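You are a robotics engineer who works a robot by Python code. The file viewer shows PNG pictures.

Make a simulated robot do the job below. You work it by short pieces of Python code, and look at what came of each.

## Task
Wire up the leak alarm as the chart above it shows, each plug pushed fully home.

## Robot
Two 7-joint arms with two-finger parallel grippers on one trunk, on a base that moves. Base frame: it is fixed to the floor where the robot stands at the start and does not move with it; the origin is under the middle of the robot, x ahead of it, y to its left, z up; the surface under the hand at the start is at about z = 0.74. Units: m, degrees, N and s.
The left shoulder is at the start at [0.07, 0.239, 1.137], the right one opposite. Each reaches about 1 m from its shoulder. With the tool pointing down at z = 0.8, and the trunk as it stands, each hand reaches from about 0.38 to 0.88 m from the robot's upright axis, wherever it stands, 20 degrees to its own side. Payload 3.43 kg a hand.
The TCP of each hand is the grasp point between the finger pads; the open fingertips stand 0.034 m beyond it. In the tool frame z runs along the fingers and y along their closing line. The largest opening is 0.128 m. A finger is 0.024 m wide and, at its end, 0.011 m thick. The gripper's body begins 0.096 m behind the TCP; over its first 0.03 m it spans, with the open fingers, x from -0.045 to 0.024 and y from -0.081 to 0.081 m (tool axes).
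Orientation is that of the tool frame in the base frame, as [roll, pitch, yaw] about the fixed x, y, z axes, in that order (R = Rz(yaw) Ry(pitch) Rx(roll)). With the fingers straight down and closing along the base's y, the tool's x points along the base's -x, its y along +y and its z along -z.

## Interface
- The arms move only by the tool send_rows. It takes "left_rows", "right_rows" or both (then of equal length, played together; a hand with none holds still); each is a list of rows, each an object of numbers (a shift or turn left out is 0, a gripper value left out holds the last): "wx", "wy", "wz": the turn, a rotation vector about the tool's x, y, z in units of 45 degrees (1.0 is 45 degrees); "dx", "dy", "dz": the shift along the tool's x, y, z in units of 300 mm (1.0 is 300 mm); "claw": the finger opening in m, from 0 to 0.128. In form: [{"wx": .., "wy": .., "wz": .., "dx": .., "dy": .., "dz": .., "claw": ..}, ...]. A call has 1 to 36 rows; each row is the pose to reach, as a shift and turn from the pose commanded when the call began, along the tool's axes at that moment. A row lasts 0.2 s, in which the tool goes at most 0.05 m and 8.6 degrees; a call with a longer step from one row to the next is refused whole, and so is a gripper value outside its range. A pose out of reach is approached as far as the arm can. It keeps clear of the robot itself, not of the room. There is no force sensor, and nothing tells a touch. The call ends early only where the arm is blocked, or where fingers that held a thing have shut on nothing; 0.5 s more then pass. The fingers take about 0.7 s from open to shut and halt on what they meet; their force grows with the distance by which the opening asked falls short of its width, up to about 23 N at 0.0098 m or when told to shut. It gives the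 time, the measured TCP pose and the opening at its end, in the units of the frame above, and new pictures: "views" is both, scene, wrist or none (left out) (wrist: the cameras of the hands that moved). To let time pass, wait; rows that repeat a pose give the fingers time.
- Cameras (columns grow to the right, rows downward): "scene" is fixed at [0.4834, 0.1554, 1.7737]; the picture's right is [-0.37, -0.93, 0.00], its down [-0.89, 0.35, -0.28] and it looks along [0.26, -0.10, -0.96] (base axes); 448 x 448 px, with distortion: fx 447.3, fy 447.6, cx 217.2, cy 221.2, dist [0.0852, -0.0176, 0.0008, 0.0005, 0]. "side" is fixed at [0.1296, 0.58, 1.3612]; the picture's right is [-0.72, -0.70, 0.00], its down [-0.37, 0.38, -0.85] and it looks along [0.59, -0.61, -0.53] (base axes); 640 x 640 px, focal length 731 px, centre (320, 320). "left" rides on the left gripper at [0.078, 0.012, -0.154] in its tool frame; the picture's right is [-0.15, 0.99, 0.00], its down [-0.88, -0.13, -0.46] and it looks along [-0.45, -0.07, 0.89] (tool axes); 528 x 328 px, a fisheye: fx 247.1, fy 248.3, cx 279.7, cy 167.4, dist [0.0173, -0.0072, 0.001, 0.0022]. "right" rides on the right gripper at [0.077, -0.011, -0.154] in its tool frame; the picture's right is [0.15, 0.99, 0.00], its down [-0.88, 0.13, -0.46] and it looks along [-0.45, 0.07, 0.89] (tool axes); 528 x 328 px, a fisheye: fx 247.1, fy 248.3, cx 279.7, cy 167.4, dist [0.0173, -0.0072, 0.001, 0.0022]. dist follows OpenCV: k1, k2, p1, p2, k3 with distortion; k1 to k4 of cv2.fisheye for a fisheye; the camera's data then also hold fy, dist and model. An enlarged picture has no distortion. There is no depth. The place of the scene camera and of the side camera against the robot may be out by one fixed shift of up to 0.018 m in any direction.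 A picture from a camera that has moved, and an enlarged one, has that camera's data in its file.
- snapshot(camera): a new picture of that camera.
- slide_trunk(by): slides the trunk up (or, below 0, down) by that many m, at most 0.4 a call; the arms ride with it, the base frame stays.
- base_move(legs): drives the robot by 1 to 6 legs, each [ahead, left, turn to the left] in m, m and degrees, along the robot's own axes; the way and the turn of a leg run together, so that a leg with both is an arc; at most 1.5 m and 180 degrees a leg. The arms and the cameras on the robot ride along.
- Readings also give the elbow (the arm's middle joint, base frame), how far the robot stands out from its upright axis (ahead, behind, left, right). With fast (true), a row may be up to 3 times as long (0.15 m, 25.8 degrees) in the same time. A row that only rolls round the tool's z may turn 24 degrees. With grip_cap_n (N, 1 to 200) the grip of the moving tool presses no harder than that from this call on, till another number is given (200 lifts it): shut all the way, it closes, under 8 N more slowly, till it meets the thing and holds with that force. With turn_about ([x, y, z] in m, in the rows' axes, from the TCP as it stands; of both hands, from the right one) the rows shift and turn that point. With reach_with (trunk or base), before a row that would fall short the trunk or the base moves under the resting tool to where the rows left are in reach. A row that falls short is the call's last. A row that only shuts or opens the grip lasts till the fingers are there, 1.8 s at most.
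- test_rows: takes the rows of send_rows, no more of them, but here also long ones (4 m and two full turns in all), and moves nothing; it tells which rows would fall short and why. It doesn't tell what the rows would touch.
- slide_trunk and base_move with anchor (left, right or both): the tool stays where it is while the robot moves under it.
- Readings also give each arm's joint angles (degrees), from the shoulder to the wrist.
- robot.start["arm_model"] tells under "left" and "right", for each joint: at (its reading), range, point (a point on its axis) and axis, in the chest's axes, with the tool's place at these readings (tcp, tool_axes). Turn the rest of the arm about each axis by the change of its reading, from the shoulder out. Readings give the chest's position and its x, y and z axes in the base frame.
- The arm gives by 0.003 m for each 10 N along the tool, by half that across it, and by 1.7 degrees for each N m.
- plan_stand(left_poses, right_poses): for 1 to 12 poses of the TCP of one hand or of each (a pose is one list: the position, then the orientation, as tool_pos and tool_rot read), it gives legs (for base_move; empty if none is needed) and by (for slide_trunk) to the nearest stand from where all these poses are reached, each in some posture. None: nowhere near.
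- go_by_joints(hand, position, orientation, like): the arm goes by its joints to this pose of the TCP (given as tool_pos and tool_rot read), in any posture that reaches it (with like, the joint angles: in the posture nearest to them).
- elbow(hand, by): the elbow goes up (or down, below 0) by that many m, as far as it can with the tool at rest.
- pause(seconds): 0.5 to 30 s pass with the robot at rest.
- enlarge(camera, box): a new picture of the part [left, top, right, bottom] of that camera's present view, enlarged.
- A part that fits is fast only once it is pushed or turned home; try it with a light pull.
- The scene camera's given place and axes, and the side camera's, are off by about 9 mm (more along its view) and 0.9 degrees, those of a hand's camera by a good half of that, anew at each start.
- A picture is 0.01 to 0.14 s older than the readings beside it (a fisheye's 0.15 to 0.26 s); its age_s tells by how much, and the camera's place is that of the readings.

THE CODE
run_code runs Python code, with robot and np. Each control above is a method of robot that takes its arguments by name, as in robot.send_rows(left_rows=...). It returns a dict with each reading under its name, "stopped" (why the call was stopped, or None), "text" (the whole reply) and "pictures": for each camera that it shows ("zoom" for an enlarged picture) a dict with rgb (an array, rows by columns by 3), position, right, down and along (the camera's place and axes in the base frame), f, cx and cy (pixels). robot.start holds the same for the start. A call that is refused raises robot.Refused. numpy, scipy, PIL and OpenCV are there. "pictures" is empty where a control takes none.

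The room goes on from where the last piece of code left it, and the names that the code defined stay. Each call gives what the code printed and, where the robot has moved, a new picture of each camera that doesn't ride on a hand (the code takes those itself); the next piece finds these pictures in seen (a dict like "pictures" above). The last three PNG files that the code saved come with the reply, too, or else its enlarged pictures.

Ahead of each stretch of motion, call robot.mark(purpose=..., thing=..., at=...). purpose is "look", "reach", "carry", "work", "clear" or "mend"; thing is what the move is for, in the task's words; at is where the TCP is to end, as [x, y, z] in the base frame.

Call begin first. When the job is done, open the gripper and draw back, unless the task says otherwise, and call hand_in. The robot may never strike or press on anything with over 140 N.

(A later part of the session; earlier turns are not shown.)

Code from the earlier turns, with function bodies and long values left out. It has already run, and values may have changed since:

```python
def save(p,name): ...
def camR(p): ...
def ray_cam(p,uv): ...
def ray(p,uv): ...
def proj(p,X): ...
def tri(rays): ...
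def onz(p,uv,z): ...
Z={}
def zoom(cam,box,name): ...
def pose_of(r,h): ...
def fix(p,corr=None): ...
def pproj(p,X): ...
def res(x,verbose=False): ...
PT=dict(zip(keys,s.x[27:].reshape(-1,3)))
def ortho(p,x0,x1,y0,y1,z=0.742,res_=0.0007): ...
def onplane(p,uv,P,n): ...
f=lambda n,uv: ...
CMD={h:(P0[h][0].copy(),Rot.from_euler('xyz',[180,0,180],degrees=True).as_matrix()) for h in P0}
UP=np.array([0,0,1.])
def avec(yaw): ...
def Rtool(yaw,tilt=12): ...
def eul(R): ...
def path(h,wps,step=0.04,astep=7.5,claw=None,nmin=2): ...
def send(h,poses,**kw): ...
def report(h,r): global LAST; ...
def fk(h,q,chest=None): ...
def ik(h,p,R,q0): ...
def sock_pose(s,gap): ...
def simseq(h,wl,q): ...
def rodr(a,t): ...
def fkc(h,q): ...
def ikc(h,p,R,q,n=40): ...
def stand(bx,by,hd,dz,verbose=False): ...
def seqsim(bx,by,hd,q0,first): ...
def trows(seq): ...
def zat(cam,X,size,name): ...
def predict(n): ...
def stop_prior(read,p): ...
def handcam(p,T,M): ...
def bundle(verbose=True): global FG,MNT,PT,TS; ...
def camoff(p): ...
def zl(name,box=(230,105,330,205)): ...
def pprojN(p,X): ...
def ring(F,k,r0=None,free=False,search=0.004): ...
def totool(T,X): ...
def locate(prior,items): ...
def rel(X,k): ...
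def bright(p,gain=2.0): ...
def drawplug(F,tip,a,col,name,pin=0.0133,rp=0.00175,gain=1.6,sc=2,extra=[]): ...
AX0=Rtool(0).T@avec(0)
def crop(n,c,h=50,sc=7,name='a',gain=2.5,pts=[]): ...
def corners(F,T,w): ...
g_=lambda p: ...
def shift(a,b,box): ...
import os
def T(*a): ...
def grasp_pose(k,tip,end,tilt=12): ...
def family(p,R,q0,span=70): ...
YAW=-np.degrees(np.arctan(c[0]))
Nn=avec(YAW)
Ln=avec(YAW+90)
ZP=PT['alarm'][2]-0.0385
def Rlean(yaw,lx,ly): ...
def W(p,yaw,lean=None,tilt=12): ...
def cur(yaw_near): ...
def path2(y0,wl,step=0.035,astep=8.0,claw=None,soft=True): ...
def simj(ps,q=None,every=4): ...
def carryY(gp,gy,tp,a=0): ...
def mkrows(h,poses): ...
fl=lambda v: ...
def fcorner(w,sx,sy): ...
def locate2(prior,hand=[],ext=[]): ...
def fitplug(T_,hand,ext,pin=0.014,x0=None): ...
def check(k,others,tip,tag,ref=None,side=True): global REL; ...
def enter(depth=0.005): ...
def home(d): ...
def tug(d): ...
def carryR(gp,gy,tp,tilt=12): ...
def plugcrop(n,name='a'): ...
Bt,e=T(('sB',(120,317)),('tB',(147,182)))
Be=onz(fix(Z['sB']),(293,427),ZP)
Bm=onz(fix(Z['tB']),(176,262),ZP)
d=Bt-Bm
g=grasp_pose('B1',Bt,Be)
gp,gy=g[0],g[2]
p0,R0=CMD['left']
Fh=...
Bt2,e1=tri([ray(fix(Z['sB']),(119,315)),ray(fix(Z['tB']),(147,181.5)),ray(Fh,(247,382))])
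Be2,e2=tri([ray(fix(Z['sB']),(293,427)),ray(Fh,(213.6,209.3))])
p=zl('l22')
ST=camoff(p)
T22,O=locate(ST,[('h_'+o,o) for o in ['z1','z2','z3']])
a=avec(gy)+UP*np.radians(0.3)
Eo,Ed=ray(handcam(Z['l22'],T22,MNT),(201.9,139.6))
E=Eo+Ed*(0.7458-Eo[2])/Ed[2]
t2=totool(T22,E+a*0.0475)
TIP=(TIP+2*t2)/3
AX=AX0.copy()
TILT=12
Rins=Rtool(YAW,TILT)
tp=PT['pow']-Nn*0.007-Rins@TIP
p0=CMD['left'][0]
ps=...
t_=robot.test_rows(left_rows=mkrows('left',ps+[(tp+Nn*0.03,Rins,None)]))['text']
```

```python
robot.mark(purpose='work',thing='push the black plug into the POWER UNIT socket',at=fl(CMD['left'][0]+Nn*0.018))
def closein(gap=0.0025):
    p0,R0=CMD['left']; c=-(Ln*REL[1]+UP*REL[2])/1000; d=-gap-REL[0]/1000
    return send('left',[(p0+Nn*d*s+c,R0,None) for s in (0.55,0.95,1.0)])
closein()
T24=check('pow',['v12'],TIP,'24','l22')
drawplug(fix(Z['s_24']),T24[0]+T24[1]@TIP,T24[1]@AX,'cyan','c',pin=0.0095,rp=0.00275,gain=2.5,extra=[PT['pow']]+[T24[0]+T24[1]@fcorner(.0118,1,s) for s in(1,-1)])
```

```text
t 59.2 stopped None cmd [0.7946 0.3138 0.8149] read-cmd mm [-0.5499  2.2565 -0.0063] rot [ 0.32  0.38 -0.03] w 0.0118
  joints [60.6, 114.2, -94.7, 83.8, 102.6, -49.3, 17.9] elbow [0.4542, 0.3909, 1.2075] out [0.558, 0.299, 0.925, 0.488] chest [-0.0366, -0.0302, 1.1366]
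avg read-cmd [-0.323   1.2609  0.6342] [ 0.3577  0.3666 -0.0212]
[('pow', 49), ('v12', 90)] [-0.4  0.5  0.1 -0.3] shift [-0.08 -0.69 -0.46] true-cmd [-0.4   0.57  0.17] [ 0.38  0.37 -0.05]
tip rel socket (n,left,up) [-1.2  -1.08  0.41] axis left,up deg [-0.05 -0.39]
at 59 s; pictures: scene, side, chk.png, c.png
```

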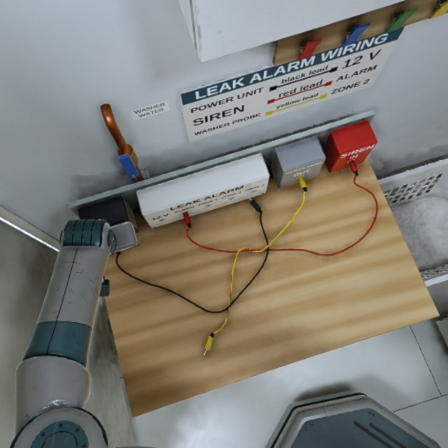

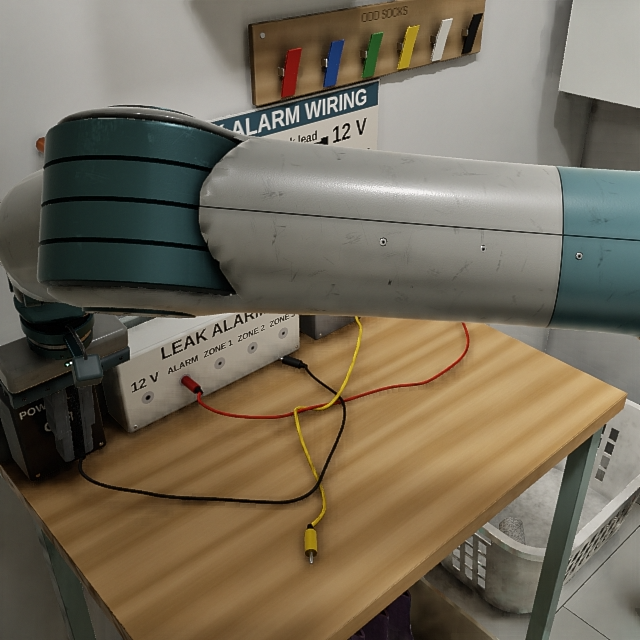

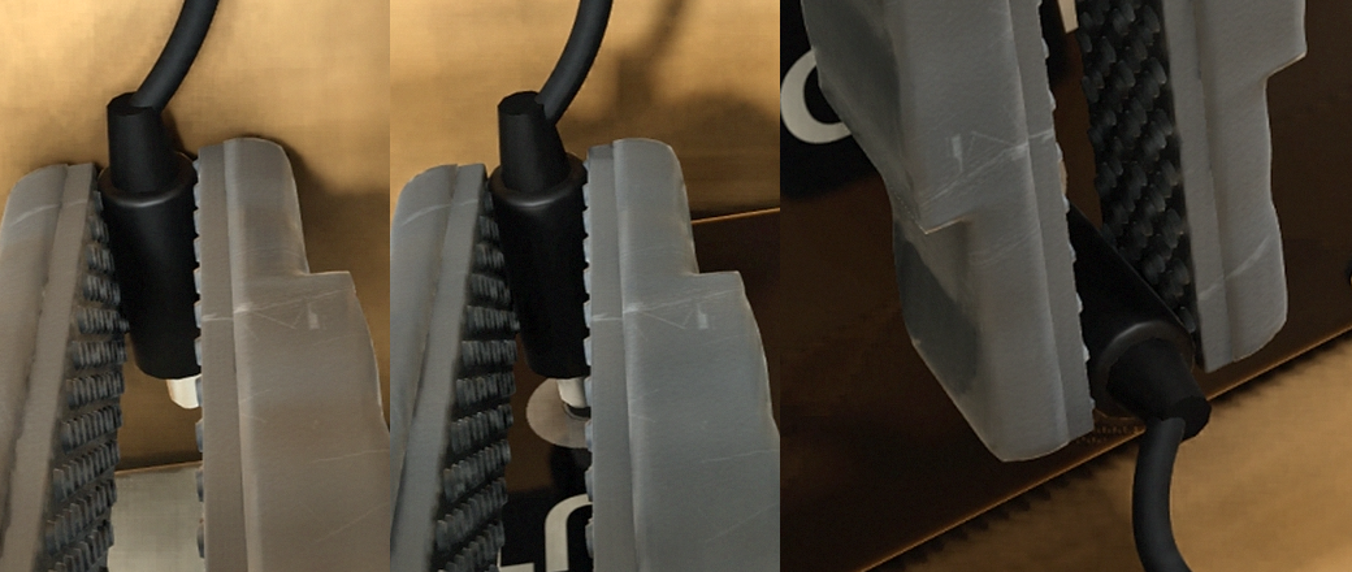

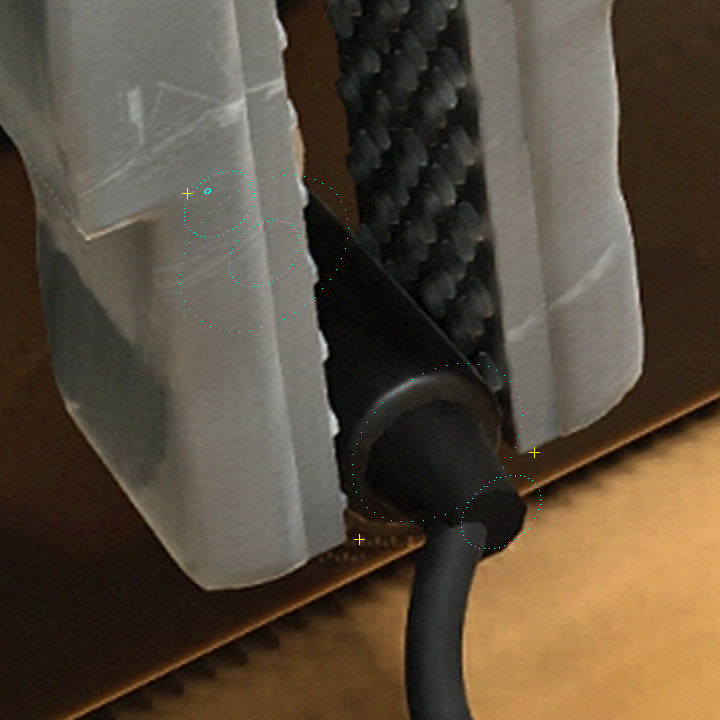

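```python
r=robot.pause(seconds=0.6); report('left',r)
T25=check('pow',['v12'],TIP,'25','l22')
drawplug(fix(Z['s_25']),T25[0]+T25[1]@TIP,T25[1]@AX,'cyan','c',pin=0.0095,rp=0.00275,gain=2.5,extra=[PT['pow']]+[T25[0]+T25[1]@fcorner(.0118,1,s) for s in(1,-1)])
os.remove('chk.png')
```

```text
t 59.8 stopped None cmd [0.7946 0.3138 0.8149] read-cmd mm [-0.4499  2.1565 -0.1063] rot [0.32 0.38 0.07] w 0.0118
  joints [60.6, 114.2, -94.7, 83.9, 102.6, -49.3, 18.0] elbow [0.4542, 0.3909, 1.2075] out [0.558, 0.299, 0.925, 0.488] chest [-0.0366, -0.0301, 1.1366]
avg read-cmd [-0.2545  1.1946  0.5874] [0.3748 0.3604 0.0474]
[('pow', 50), ('v12', 89)] [-0.3  0.5  0.2 -0.3] shift [ 0.72  0.39 -0.49] true-cmd [0.47 1.59 0.1 ] [0.41 0.36 0.04]
tip rel socket (n,left,up) [-0.4   0.06  0.34] axis left,up deg [ 0.04 -0.39]
at 60 s; pictures: scene, side, c.png
```

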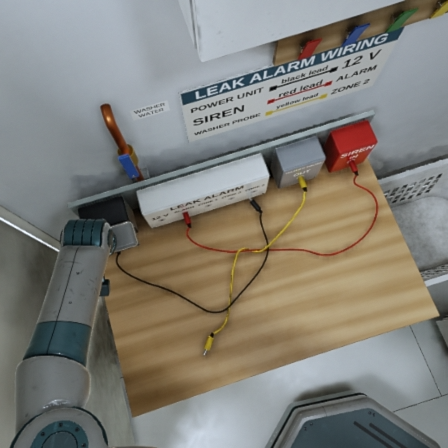

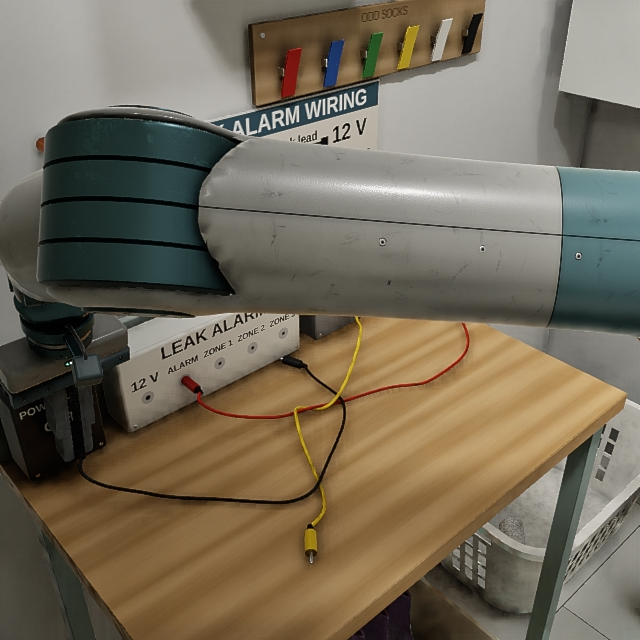

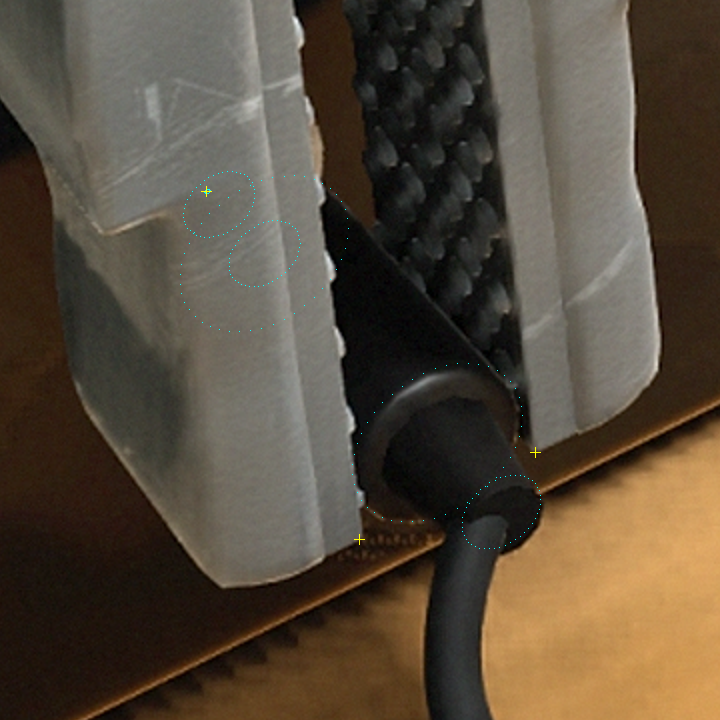

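```python
p0,R0=CMD['left']
send('left',[(p0+Nn*s,R0,None) for s in (0.002,0.005,0.0085,0.012,0.0145,0.0157)])
T26=check('pow',['v12'],TIP,'26','l22')
crop('h_26',(240,352),50,6,'a',gain=6)
```

```text
t 61.4 stopped None cmd [0.8103 0.3127 0.8149] read-cmd mm [-6.7096  1.9811  1.3937] rot [ 0.51  1.57 -0.01] w 0.0118
  joints [60.7, 112.2, -93.9, 80.2, 104.0, -51.8, 16.0] elbow [0.4639, 0.3823, 1.2008] out [0.557, 0.299, 0.935, 0.489] chest [-0.0397, -0.0299, 1.1376]
avg read-cmd [-6.211   1.7995  0.556 ] [0.5562 1.5702 0.0055]
[('pow', 32), ('v12', 78)] [-0.2  0.3  0.2 -0.1] shift [1.09 0.17 0.09] true-cmd [-5.12  1.97  0.65] [0.57 1.56 0.01]
tip rel socket (n,left,up) [9.05 0.07 0.21] axis left,up deg [ 0.02 -1.6 ]
at 61 s; pictures: scene, side, chk.png, a.png
```

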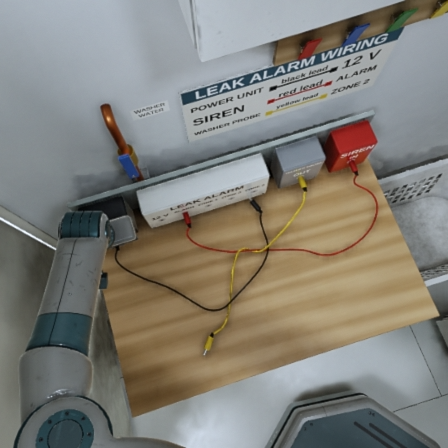

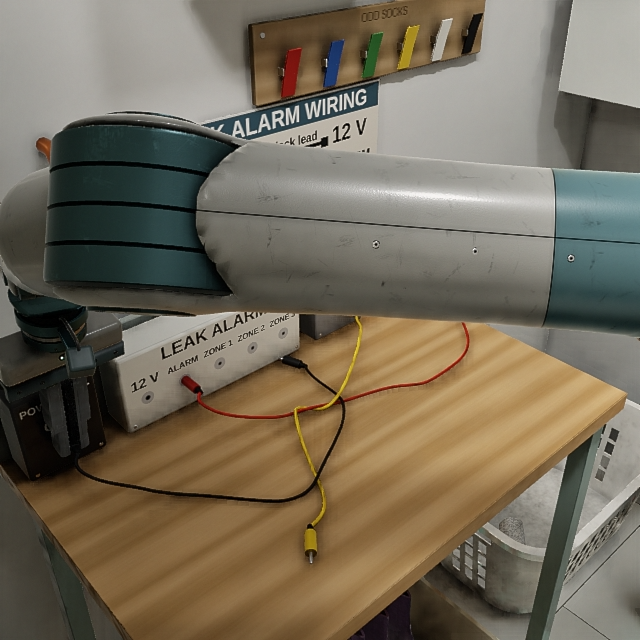

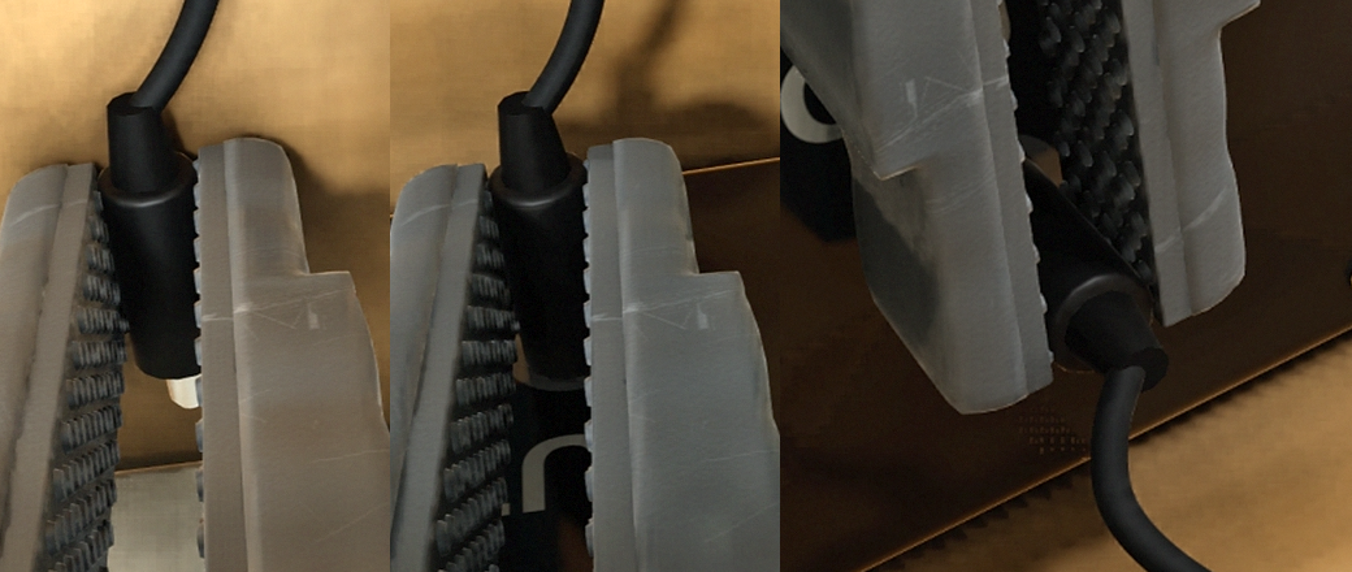

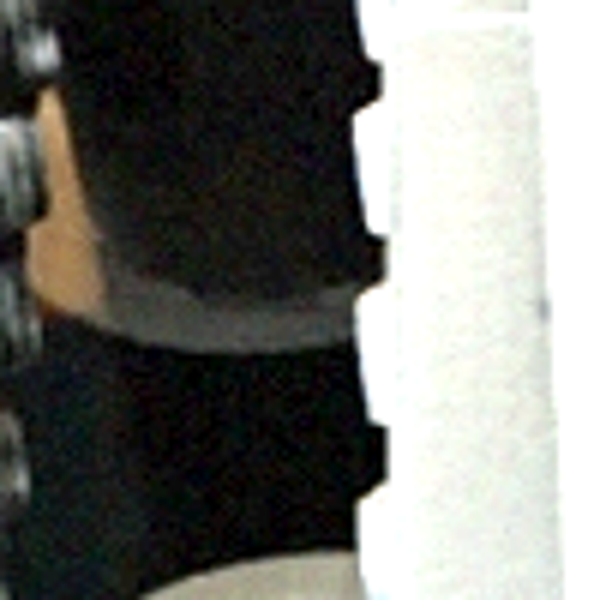

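```python
robot.mark(purpose='work',thing='light pull on the black plug in the POWER UNIT socket',at=fl(CMD['left'][0]-Nn*0.007))
tug(0.007)
T27=check('pow',['v12'],TIP,'27','h_26',side=False); os.remove('chk.png')
p=zoom('scene',[110,150,390,380],'t_all'); os.remove('t_all.png'); ortho(p,0.42,0.86,-0.32,0.36,res_=0.0007).save('o.png')
c=np.array([0.765,-0.01,0.746]); zat('side',c,80,'sB'); zat('scene',c,75,'tB')
```

```text
t 62.2 stopped None cmd [0.8033 0.3132 0.8149] read-cmd mm [-0.0275  2.0797 -0.2063] rot [0.53 0.56 0.21] w 0.0118
  joints [60.5, 113.0, -94.2, 81.9, 103.0, -50.0, 17.3] elbow [0.4625, 0.3834, 1.2037] out [0.558, 0.299, 0.932, 0.488] chest [-0.0357, -0.0303, 1.136]
avg read-cmd [ 0.2317  1.4633 -0.4581] [0.5294 0.4921 0.1691]
[('pow', 29), ('v12', 90)] [-0.1  0.9  0.1 -0.3] shift [ 1.09 -0.24  0.39] true-cmd [ 1.32  1.23 -0.07] [0.56 0.48 0.14]
tip rel socket (n,left,up) [ 9.1 -0.1  0.1] axis left,up deg [ 0.14 -0.52]
at 62 s; pictures: scene, side, o.png, sB.png, tB.png
```

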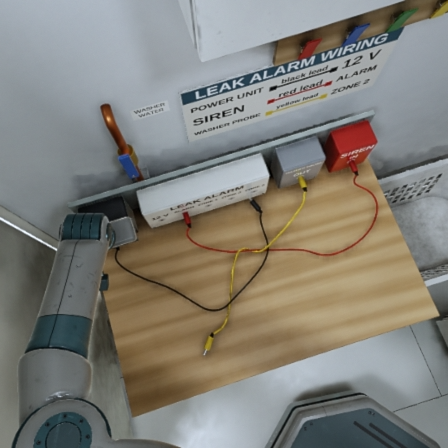

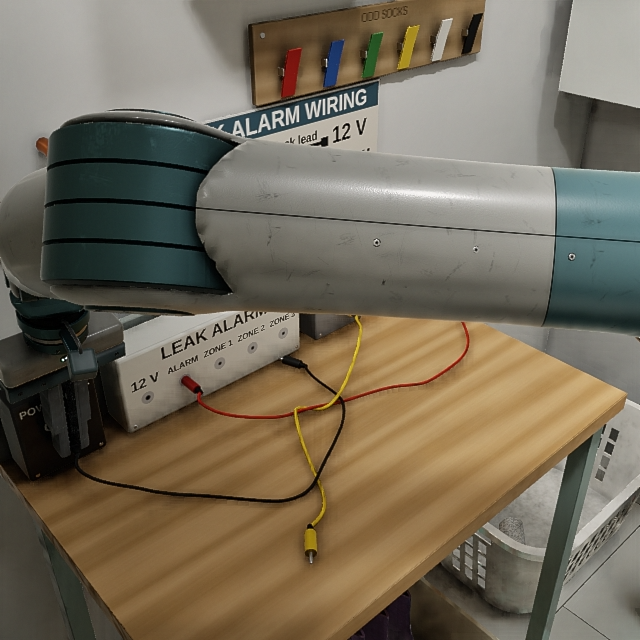

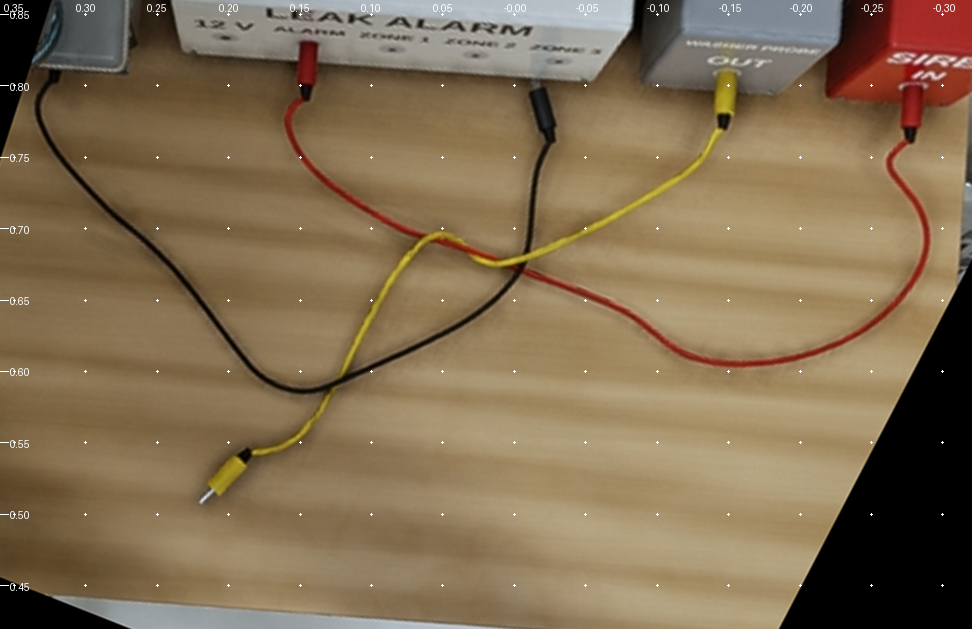

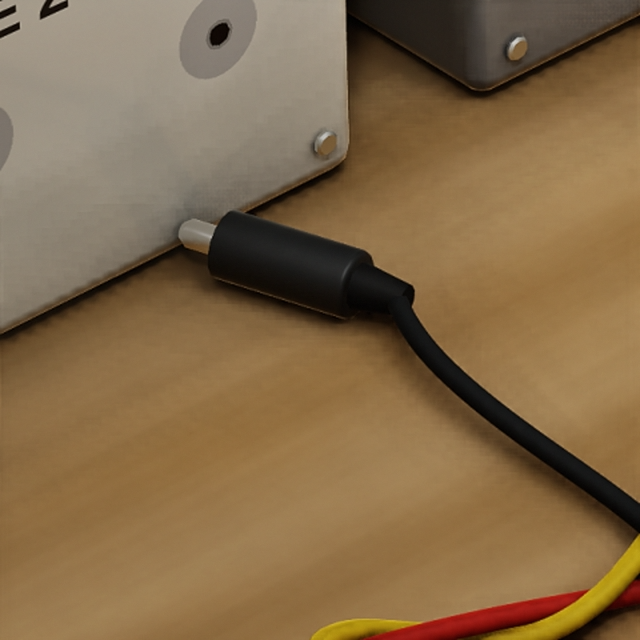

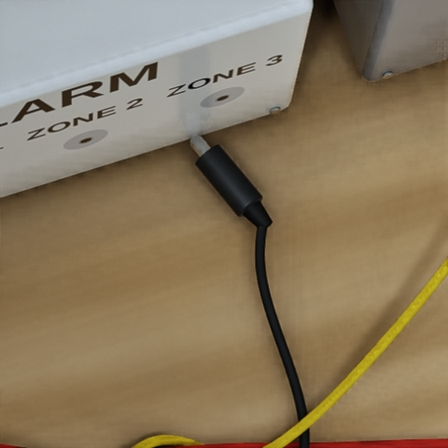

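```python
Bt,e1=T(('sB',(181,231)),('tB',(194.5,137.5))); Be,e2=T(('sB',(408,298)),('tB',(266,223.5))); print(Bt,Be,e1,e2,np.linalg.norm(Bt-Be),rel(Bt,'z3'))
g=grasp_pose('B2',Bt,Be); gp,gy=g[0],g[2]; print(gp,gy)
for x in [(-0.012,-0.024,0.034),(-0.013,-0.032,0.0),(-0.018,-0.045,-0.075),(-0.045,-0.081,-0.096)]: print(rel(gp+g[1]@np.array(x),'z3'))
p0,R0=CMD['left']
ps=path2(-4,[W(p0-Nn*0.010+UP*0.028,YAW),W([0.768,0.20,0.868],1),W(gp+UP*0.058+Ln*0.025-Nn*0.012,gy-2),W(gp+UP*0.03-avec(gy)*0.005,gy)],claw=(0.030,0.026)); print(len(ps))
ps=[(p,R,0.026 if i>3 else None) for i,(p,R,c) in enumerate(ps)]
ps.append((ps[-1][0]-UP*0.0003,ps[-1][1],None))
simj(ps,every=3); t_=robot.test_rows(left_rows=mkrows('left',ps+[(gp,g[1],None)]))['text']; print(t_)
if t_.startswith('every'):
    robot.mark(purpose='clear',thing='black plug in the POWER UNIT socket',at=fl(p0))
    send('left',[(p0,R0,0.026)])
    robot.mark(purpose='reach',thing='second plug of the black lead',at=fl(gp))
    r=send('left',ps)
    p=zl('l28',(220,70,340,190)); ST=camoff(p)
    for o in ['z2','z3','probe']: zat('left',PT[o],90,'h_'+o); os.remove('h_'+o+'.png')
    T28,O=locate(ST,[('h_'+o,o) for o in ['z2','z3','probe']])
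    Fh=handcam(p,T28,MNT); print(pproj(Fh,Bt),pproj(Fh,Be))
    zat('side',PT['pow']-Nn*0.015,80,'sW')
```

```text
[ 0.8046 -0.0132  0.7451] [ 0.7596 -0.0261  0.7454] [0.0004, 0.0004] [0.0005, 0.0005] 0.04676571839122368 [  0.13   9.92 -39.1 ]
[ 0.7729 -0.0223  0.7765] 16.006649986151
[ -4.94 -17.5  -38.48]
[ -7.91 -27.11  -5.01]
[-13.49 -42.99  69.39]
[ 19.59 -69.22  95.54]
14
0 [0.7981 0.3138 0.8314] [ 60. 114. -93.  83. 103. -51.  17.] [0.4526 0.3886 1.2083] 0.095
3 [0.7711 0.2323 0.8664] [ 55. 116. -81.  97.  94. -56.  39.] [0.4511 0.384  1.2316] 0.105
6 [0.765  0.129  0.8636] [ 51. 108. -72. 104.  86. -63.  61.] [0.4941 0.3521 1.2095] 0.117
9 [0.7628 0.0275 0.843 ] [ 51.  95. -65. 105.  78. -74.  80.] [0.5466 0.2986 1.1557] 0.131
12 [ 0.7678 -0.0229  0.8076] [ 51.  87. -65. 101.  73. -76.  88.] [0.5722 0.2572 1.1168] 0.134
14 [ 0.768  -0.0237  0.8062] [ 51.  87. -65. 101.  73. -76.  88.] [0.5726 0.2563 1.1159] 0.134
every row is in reach
t 63.3 stopped None cmd [0.8033 0.3132 0.8149] read-cmd mm [0.4725 1.0797 0.2937] rot [-0.09  0.11  0.19] w 0.0257
  joints [61.0, 113.2, -94.5, 81.9, 103.6, -49.6, 16.9] elbow [0.4588, 0.3861, 1.2038] out [0.558, 0.299, 0.932, 0.488] chest [-0.0357, -0.0308, 1.136]
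t 66.4 stopped None cmd [ 0.768  -0.0237  0.8062] read-cmd mm [-0.7453 -0.3717 -0.7844] rot [ 0.12 -0.07 -0.29] w 0.0257
  joints [50.2, 87.7, -63.9, 102.2, 73.0, -76.3, 88.2] elbow [0.5728, 0.256, 1.1196] out [0.558, 0.299, 0.733, 0.489] chest [-0.0374, -0.031, 1.1365]
avg read-cmd [-0.1285 -1.4445 -0.8601] [ 0.1524 -0.0645 -0.2045]
[('z2', 55), ('z3', 77), ('probe', 66)] [-0.2  0.2  0.6  0.2 -0.6 -0.5] shift [-0.03  2.14  1.51] true-cmd [-0.16  0.69  0.65] [ 0.17 -0.07 -0.23]
[246.0407 395.3383] [213.4602 230.6894]
at 66 s; pictures: scene, side, l28.png, sW.png
```

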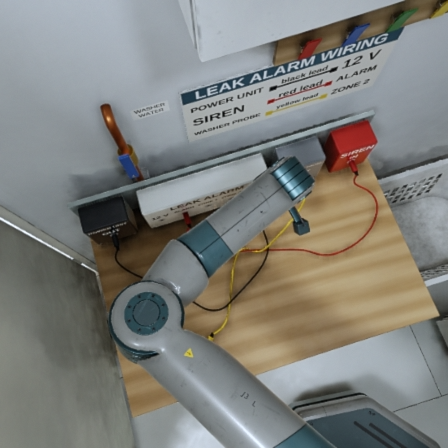

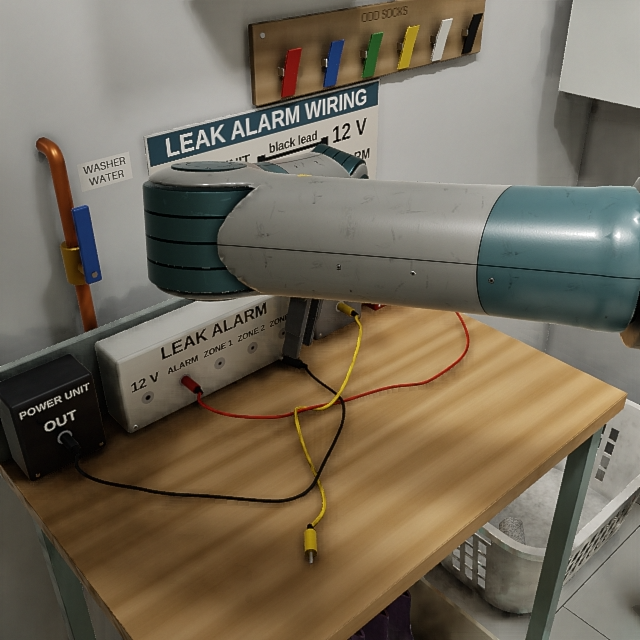

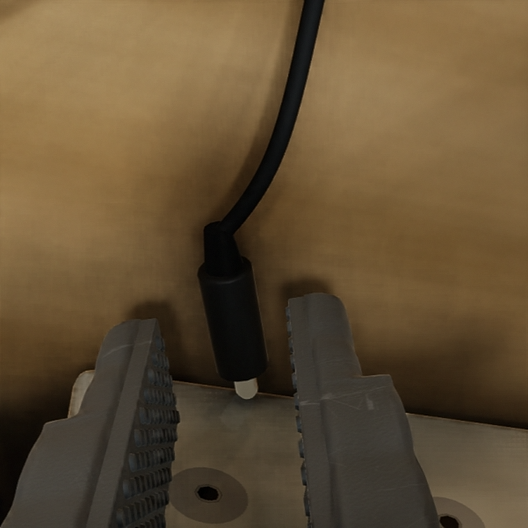

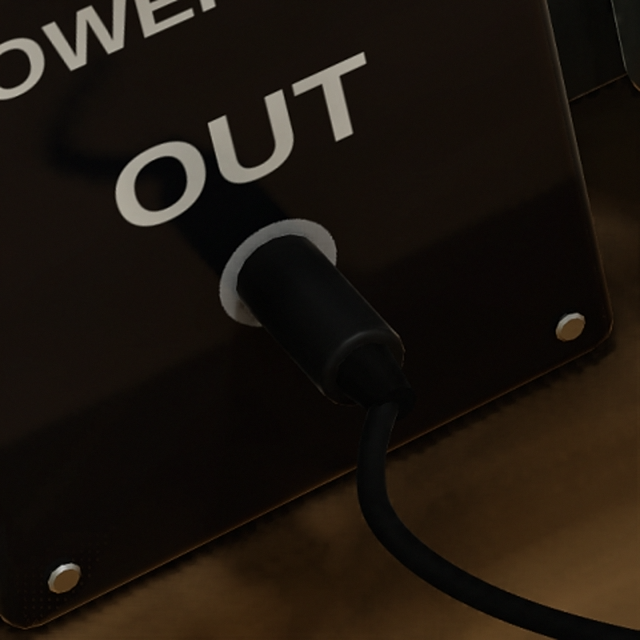

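```python
gy=15.2; Rg=Rtool(gy); tp=gp+np.array([-0.0003,0.0009,0.0002]); a=avec(gy)
r=send('left',[(tp+UP*h-a*h/7,Rg,None) for h in (0.02,0.009,0.002,0)]+[(tp,Rg,0.0)])
p=zl('l29'); ST=camoff(p)
zat('side',gp-[0,0,0.022],80,'s29')
for o in ['z2','z3','probe']: zat('left',PT[o],90,'h_'+o); os.remove('h_'+o+'.png')
T29,O=locate(ST,[('h_'+o,o) for o in ['z2','z3','probe']])
plugcrop('l29')
```

```text
t 68.0 stopped None cmd [ 0.7726 -0.0214  0.7767] read-cmd mm [-0.2514  1.3495 -0.4844] rot [0.28 0.08 0.16] w 0.0118
  joints [47.9, 86.5, -65.3, 100.0, 71.9, -72.6, 87.6] elbow [0.5744, 0.2518, 1.1106] out [0.558, 0.299, 0.731, 0.488] chest [-0.0374, -0.031, 1.1365]
avg read-cmd [-0.3935  0.5074 -0.2335] [0.3096 0.0921 0.1157]
[('z2', 90), ('z3', 55), ('probe', 68)] [-0.2  0.   0.3  0.  -0.1 -0.1] shift [-0.05 -0.63 -0.31] true-cmd [-0.45 -0.12 -0.54] [0.31 0.09 0.1 ]
at 68 s; pictures: scene, side, l29.png, s29.png, a.png
```

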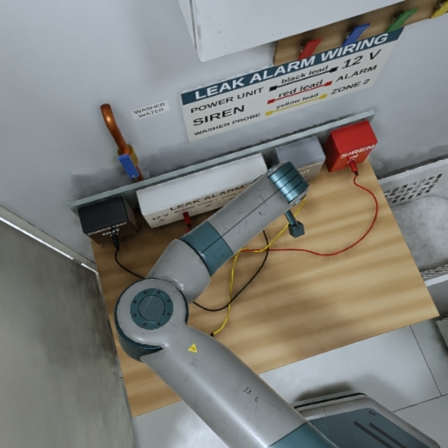

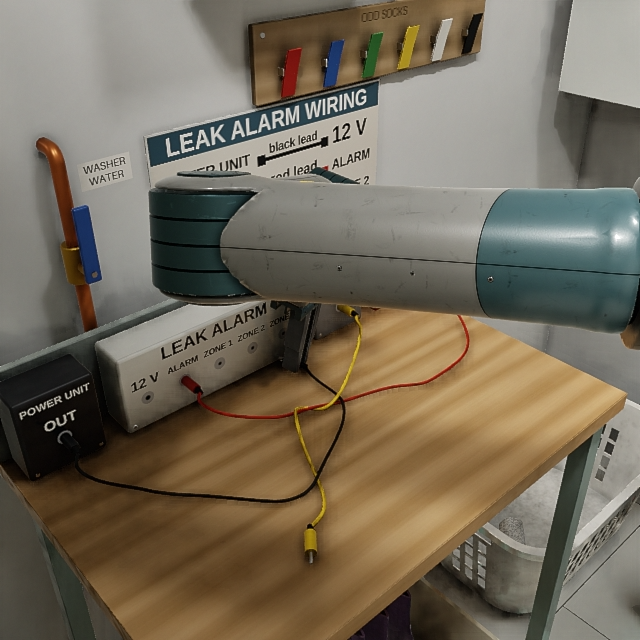

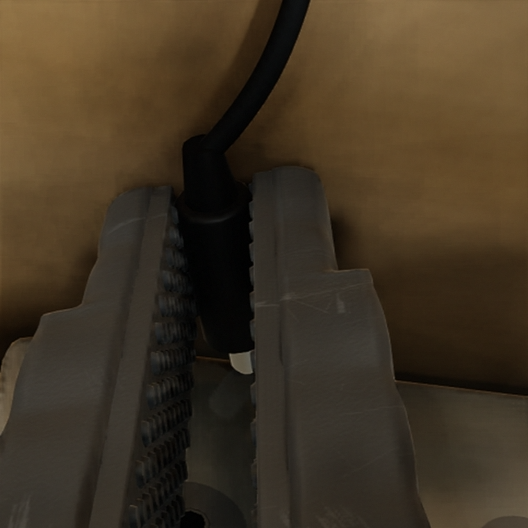

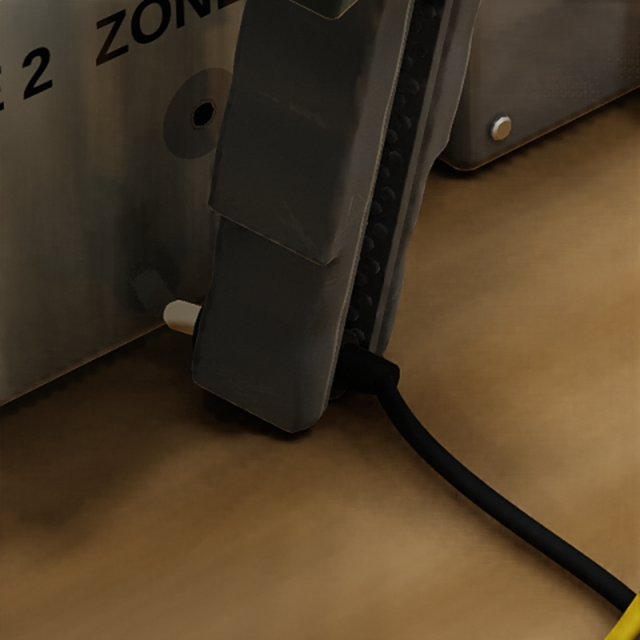

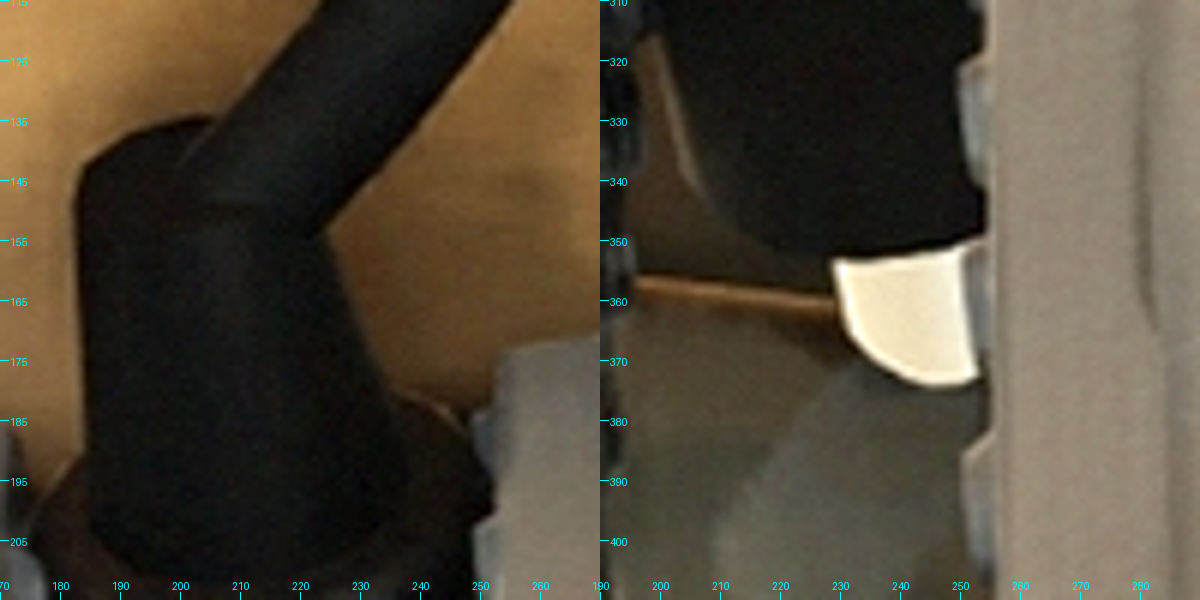

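```python
TIP,AX=fitplug(T29,[('l29','fronttop',353),('l29',0.047,(202,143.3))],[('s29',0.047,(392,380)),('s29',0,(165.5,312.5))],pin=0.009)
TILT=float(np.clip(12.2-np.degrees(np.arcsin((Rtool(0)@AX)[2])),10,14)); Rins=Rtool(YAW,TILT); print(TILT)
tp=PT['v12']-Nn*0.007-Rins@TIP-np.array([0,0.0008,0]); p0=CMD['left'][0]
ps=path2(gy,[W(p0+[-0.016,-0.003,0.035],gy),W([0.735,-0.02,0.90],12),W([0.715,0.03,0.975],8)],step=0.028,soft=False); print(len(ps)); simj(ps)
t_=robot.test_rows(left_rows=mkrows('left',ps+[(np.array([0.72,0.14,0.92]),Rins,None),(tp+Nn*0.03,Rins,None)]))['text']; print(t_)
if t_.startswith('every'):
    robot.mark(purpose='carry',thing='plug of the black lead to the 12 V socket',at=fl(tp))
    r=send('left',ps)
    zoom('side',[170,230,450,510],'s30')
    zl('l30',(130,0,430,280))
```

```text
res [ 0.5 -0.   1.  -1.2  0.9  2.6  0.1  0.7  1.1  0.1] tip [-0.0257  0.0002  0.0367] pitch up -0.32 tip world [ 0.8036 -0.0126  0.7456] mid z 0.7457332470628659
12.518249445668983
9
0 [ 0.7662 -0.023   0.7891] [ 48.  87. -65. 101.  72. -74.  88.] [0.573  0.255  1.1119] 0.131
4 [ 0.7359 -0.0204  0.8963] [ 55.  92. -58. 110.  78. -86.  86.] [0.5586 0.2812 1.1444] 0.138
8 [0.715 0.03  0.975] [ 60. 101. -54. 114.  86. -91.  78.] [0.5216 0.3278 1.1825] 0.13
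every row is in reach
t 70.7 stopped None cmd [0.715 0.03  0.975] read-cmd mm [-0.1  0.   0.5] rot [-0.01  0.1  -0.2 ] w 0.0118
  joints [63.0, 101.4, -56.3, 114.9, 85.9, -91.6, 77.5] elbow [0.5213, 0.329, 1.1797] out [0.558, 0.299, 0.736, 0.488] chest [-0.0377, -0.0306, 1.1366]
at 71 s; pictures: scene, side, s30.png, l30.png
```

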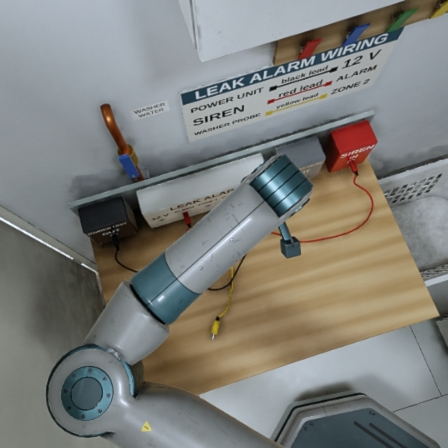

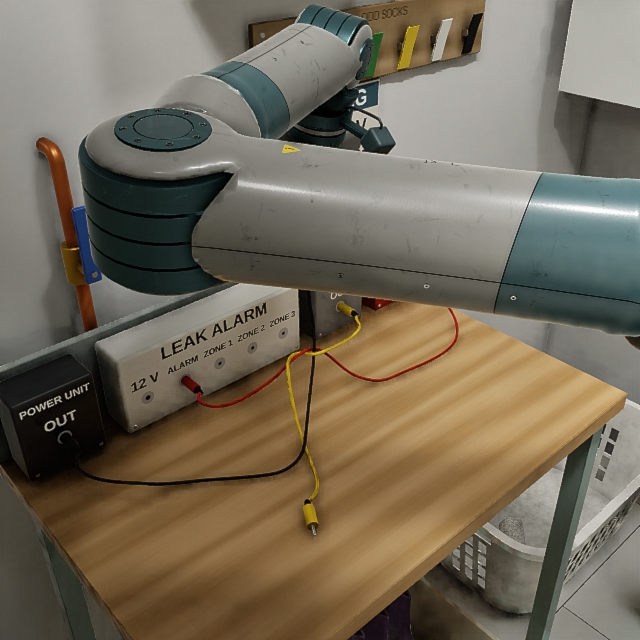

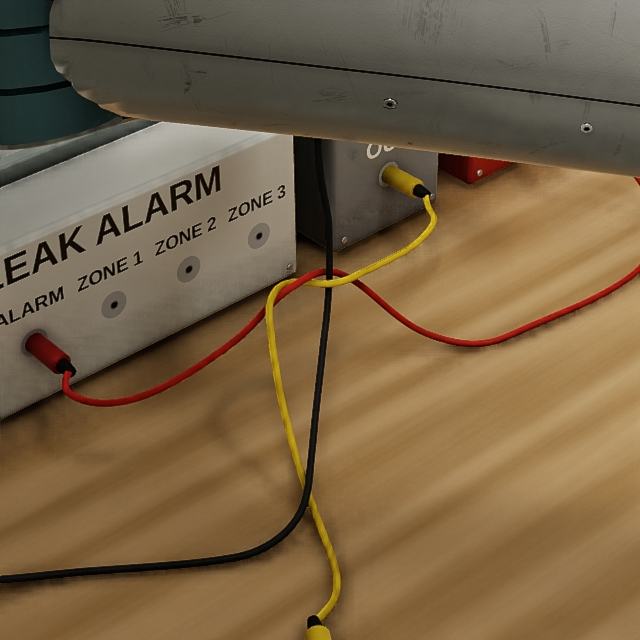

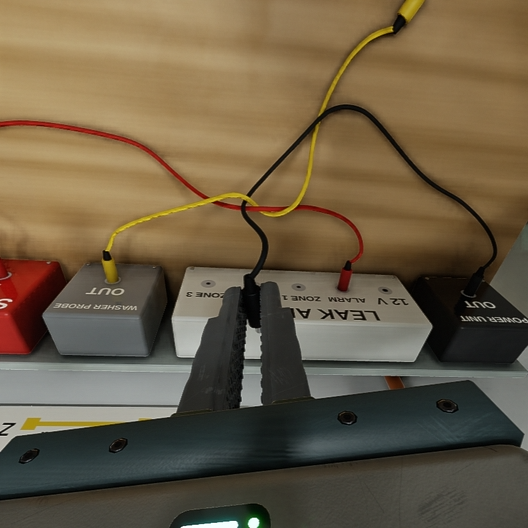

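```python
ps=path2(8,[W([0.70,0.155,1.05],8),W([0.685,0.225,0.96],8),W([0.708,0.232,0.85],3),W(tp-Nn*0.02+UP*0.003,YAW,tilt=TILT),W(tp,YAW,tilt=TILT)],step=0.028); print(len(ps)); simj(ps)
ps.append((ps[-1][0]+Nn*0.0003,ps[-1][1],None))
t_=robot.test_rows(left_rows=mkrows('left',ps+[(tp+Nn*0.03,Rins,None)]))['text']; print(t_)
if t_.startswith('every'):
    r=send('left',ps)
    T31=check('v12',['z1','pow'],TIP,'31','l29')
    zl('l31',(100,0,400,280))
```

```text
20
0 [0.7142 0.0387 0.9855] [ 63. 102. -56. 114.  86. -92.  76.] [0.5168 0.3335 1.1815] 0.134
4 [0.7042 0.1269 1.0466] [ 67. 113. -54. 112.  93. -95.  65.] [0.4566 0.385  1.2106] 0.14
8 [0.6878 0.2113 0.9975] [ 72. 124. -69. 114.  92. -84.  55.] [0.3866 0.4287 1.2145] 0.151
12 [0.6939 0.2306 0.8918] [ 75. 123. -87. 113.  84. -70.  53.] [0.3871 0.4321 1.1939] 0.129
16 [0.756  0.2046 0.8185] [ 76. 113. -98. 101.  83. -60.  42.] [0.4499 0.3968 1.1659] 0.111
19 [0.7798 0.2024 0.8145] [ 77. 110. -98.  96.  84. -60.  40.] [0.466  0.3847 1.1605] 0.11
every row is in reach
t 75.1 stopped None cmd [0.7801 0.2024 0.8145] read-cmd mm [-0.4974  0.3802  0.1401] rot [ 0.13  0.41 -0.37] w 0.0118
  joints [77.3, 111.0, -97.4, 97.0, 84.0, -60.6, 39.3] elbow [0.4645, 0.3834, 1.1596] out [0.558, 0.299, 0.848, 0.488] chest [-0.0369, -0.0305, 1.1366]
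avg read-cmd [-0.5013 -0.448  -0.1024] [ 0.1934  0.3621 -0.2812]
[('v12', 39), ('z1', 90), ('pow', 64)] [ 0.4 -0.2 -0.2  0.1 -0.  -0. ] shift [-0.48  0.13  0.35] true-cmd [-0.98 -0.32  0.25] [ 0.18  0.36 -0.29]
tip rel socket (n,left,up) [-7.79 -1.27  0.03] axis left,up deg [ 0.03 -0.17]
at 75 s; pictures: scene, side, chk.png, l31.png
```

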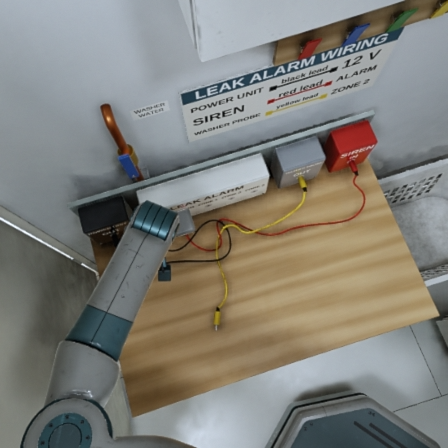

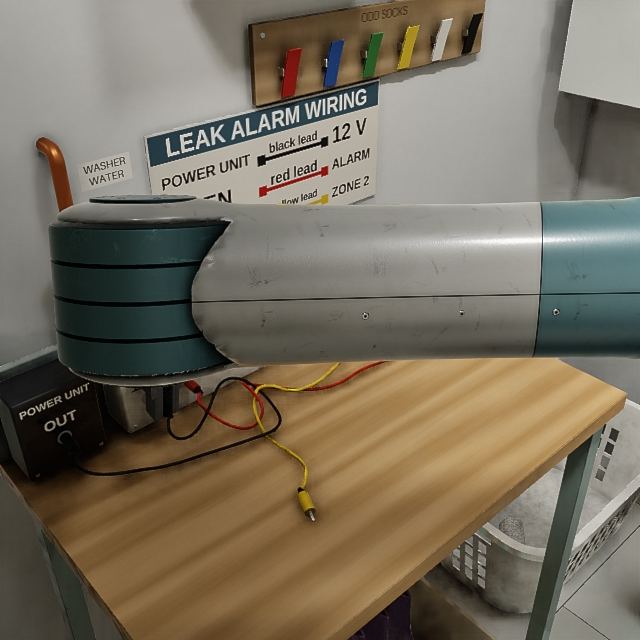

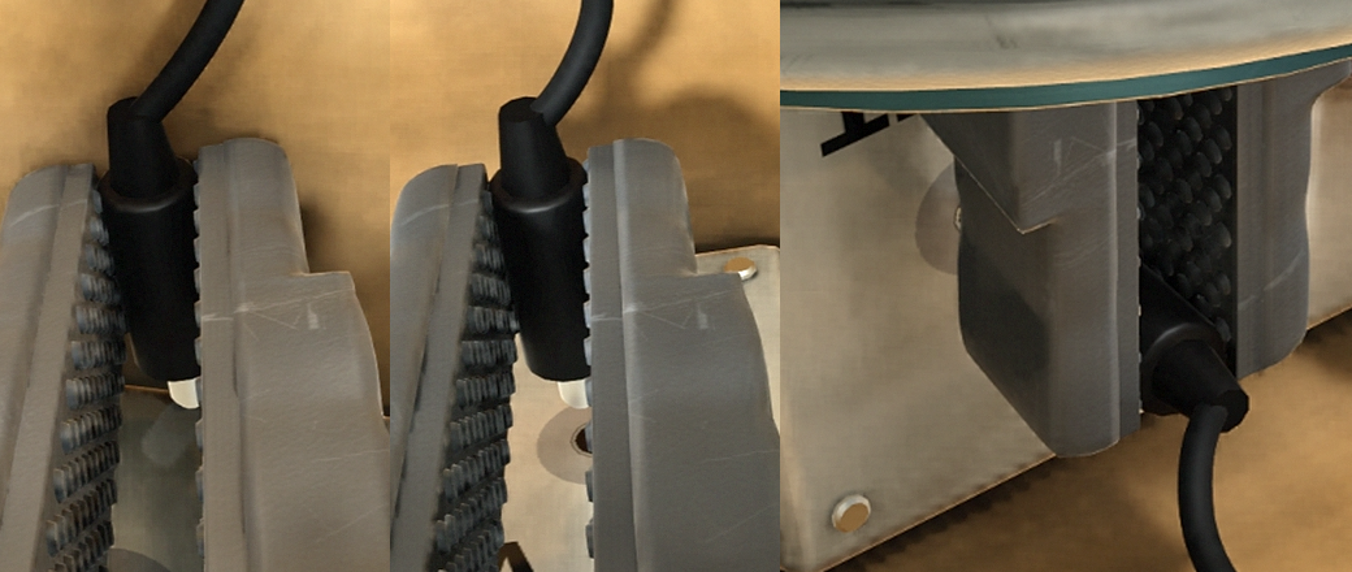

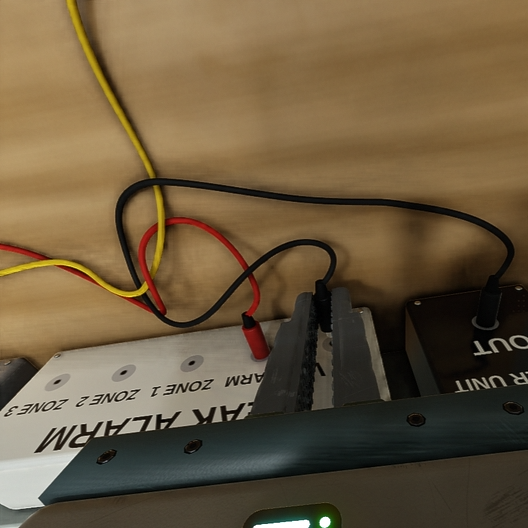

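```python
drawplug(fix(Z['s_31']),T31[0]+T31[1]@TIP,T31[1]@AX,'cyan','c',pin=0.009,rp=0.00275,gain=2.5,extra=[PT['v12']]+[T31[0]+T31[1]@fcorner(.0118,1,s) for s in(1,-1)])
drawplug(handcam(Z['h_31'],T31,MNT),T31[0]+T31[1]@TIP,T31[1]@AX,'cyan','b',pin=0.009,rp=0.00275,gain=1.5,extra=[PT['v12']])
```

```text
at 75 s; pictures: c.png, b.png
```

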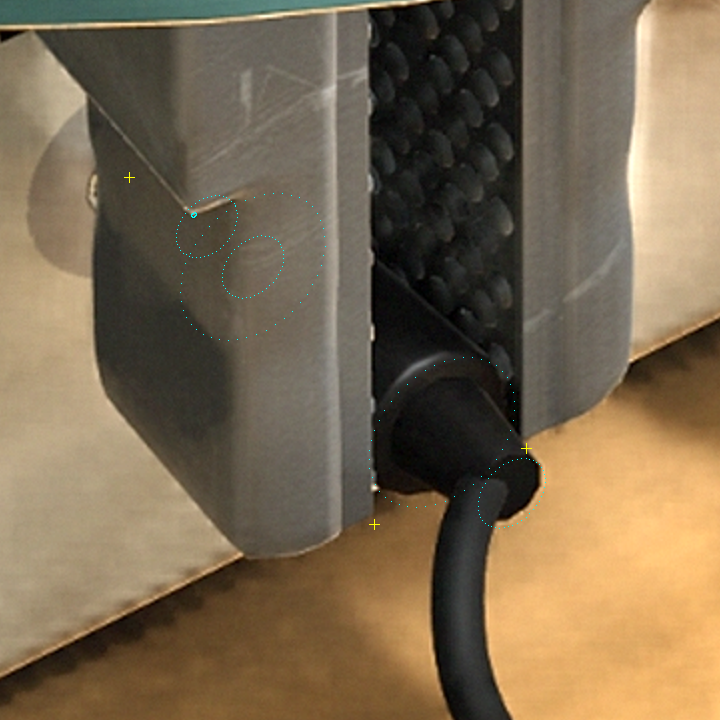

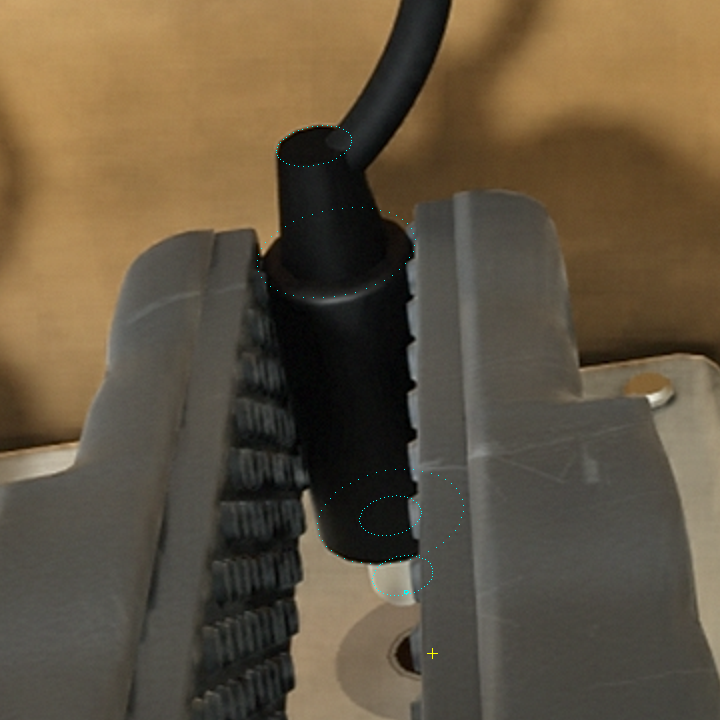

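```python
robot.mark(purpose='work',thing='push the black plug into the 12 V socket',at=fl(CMD['left'][0]+Nn*0.017))
p0,R0=CMD['left']; c=Ln*0.0013-UP*0.0002
send('left',[(p0+Nn*s+c,R0,None) for s in (0.002,0.0045,0.007,0.0095,0.0108,0.011)])
T32=check('v12',['z1','pow'],TIP,'32','h_31')
```

```text
t 76.5 stopped None cmd [0.7912 0.2029 0.8143] read-cmd mm [-1.9623 -0.1285  1.9401] rot [ 0.14  0.51 -0.17] w 0.0118
  joints [77.3, 109.9, -97.2, 94.5, 85.2, -60.9, 37.5] elbow [0.467, 0.3823, 1.1591] out [0.558, 0.299, 0.856, 0.489] chest [-0.038, -0.0311, 1.1366]
avg read-cmd [-2.008   0.0519  1.3544] [ 0.1535  0.5766 -0.2231]
[('v12', 37), ('z1', 90), ('pow', 61)] [ 0.3 -0.3 -0.1 -0.2 -0.3  0.3] shift [-0.31 -0.22 -0.85] true-cmd [-2.32 -0.17  0.51] [ 0.17  0.58 -0.26]
tip rel socket (n,left,up) [ 1.74  0.09 -0.03] axis left,up deg [ 0.06 -0.39]
at 76 s; pictures: scene, side, chk.png
```

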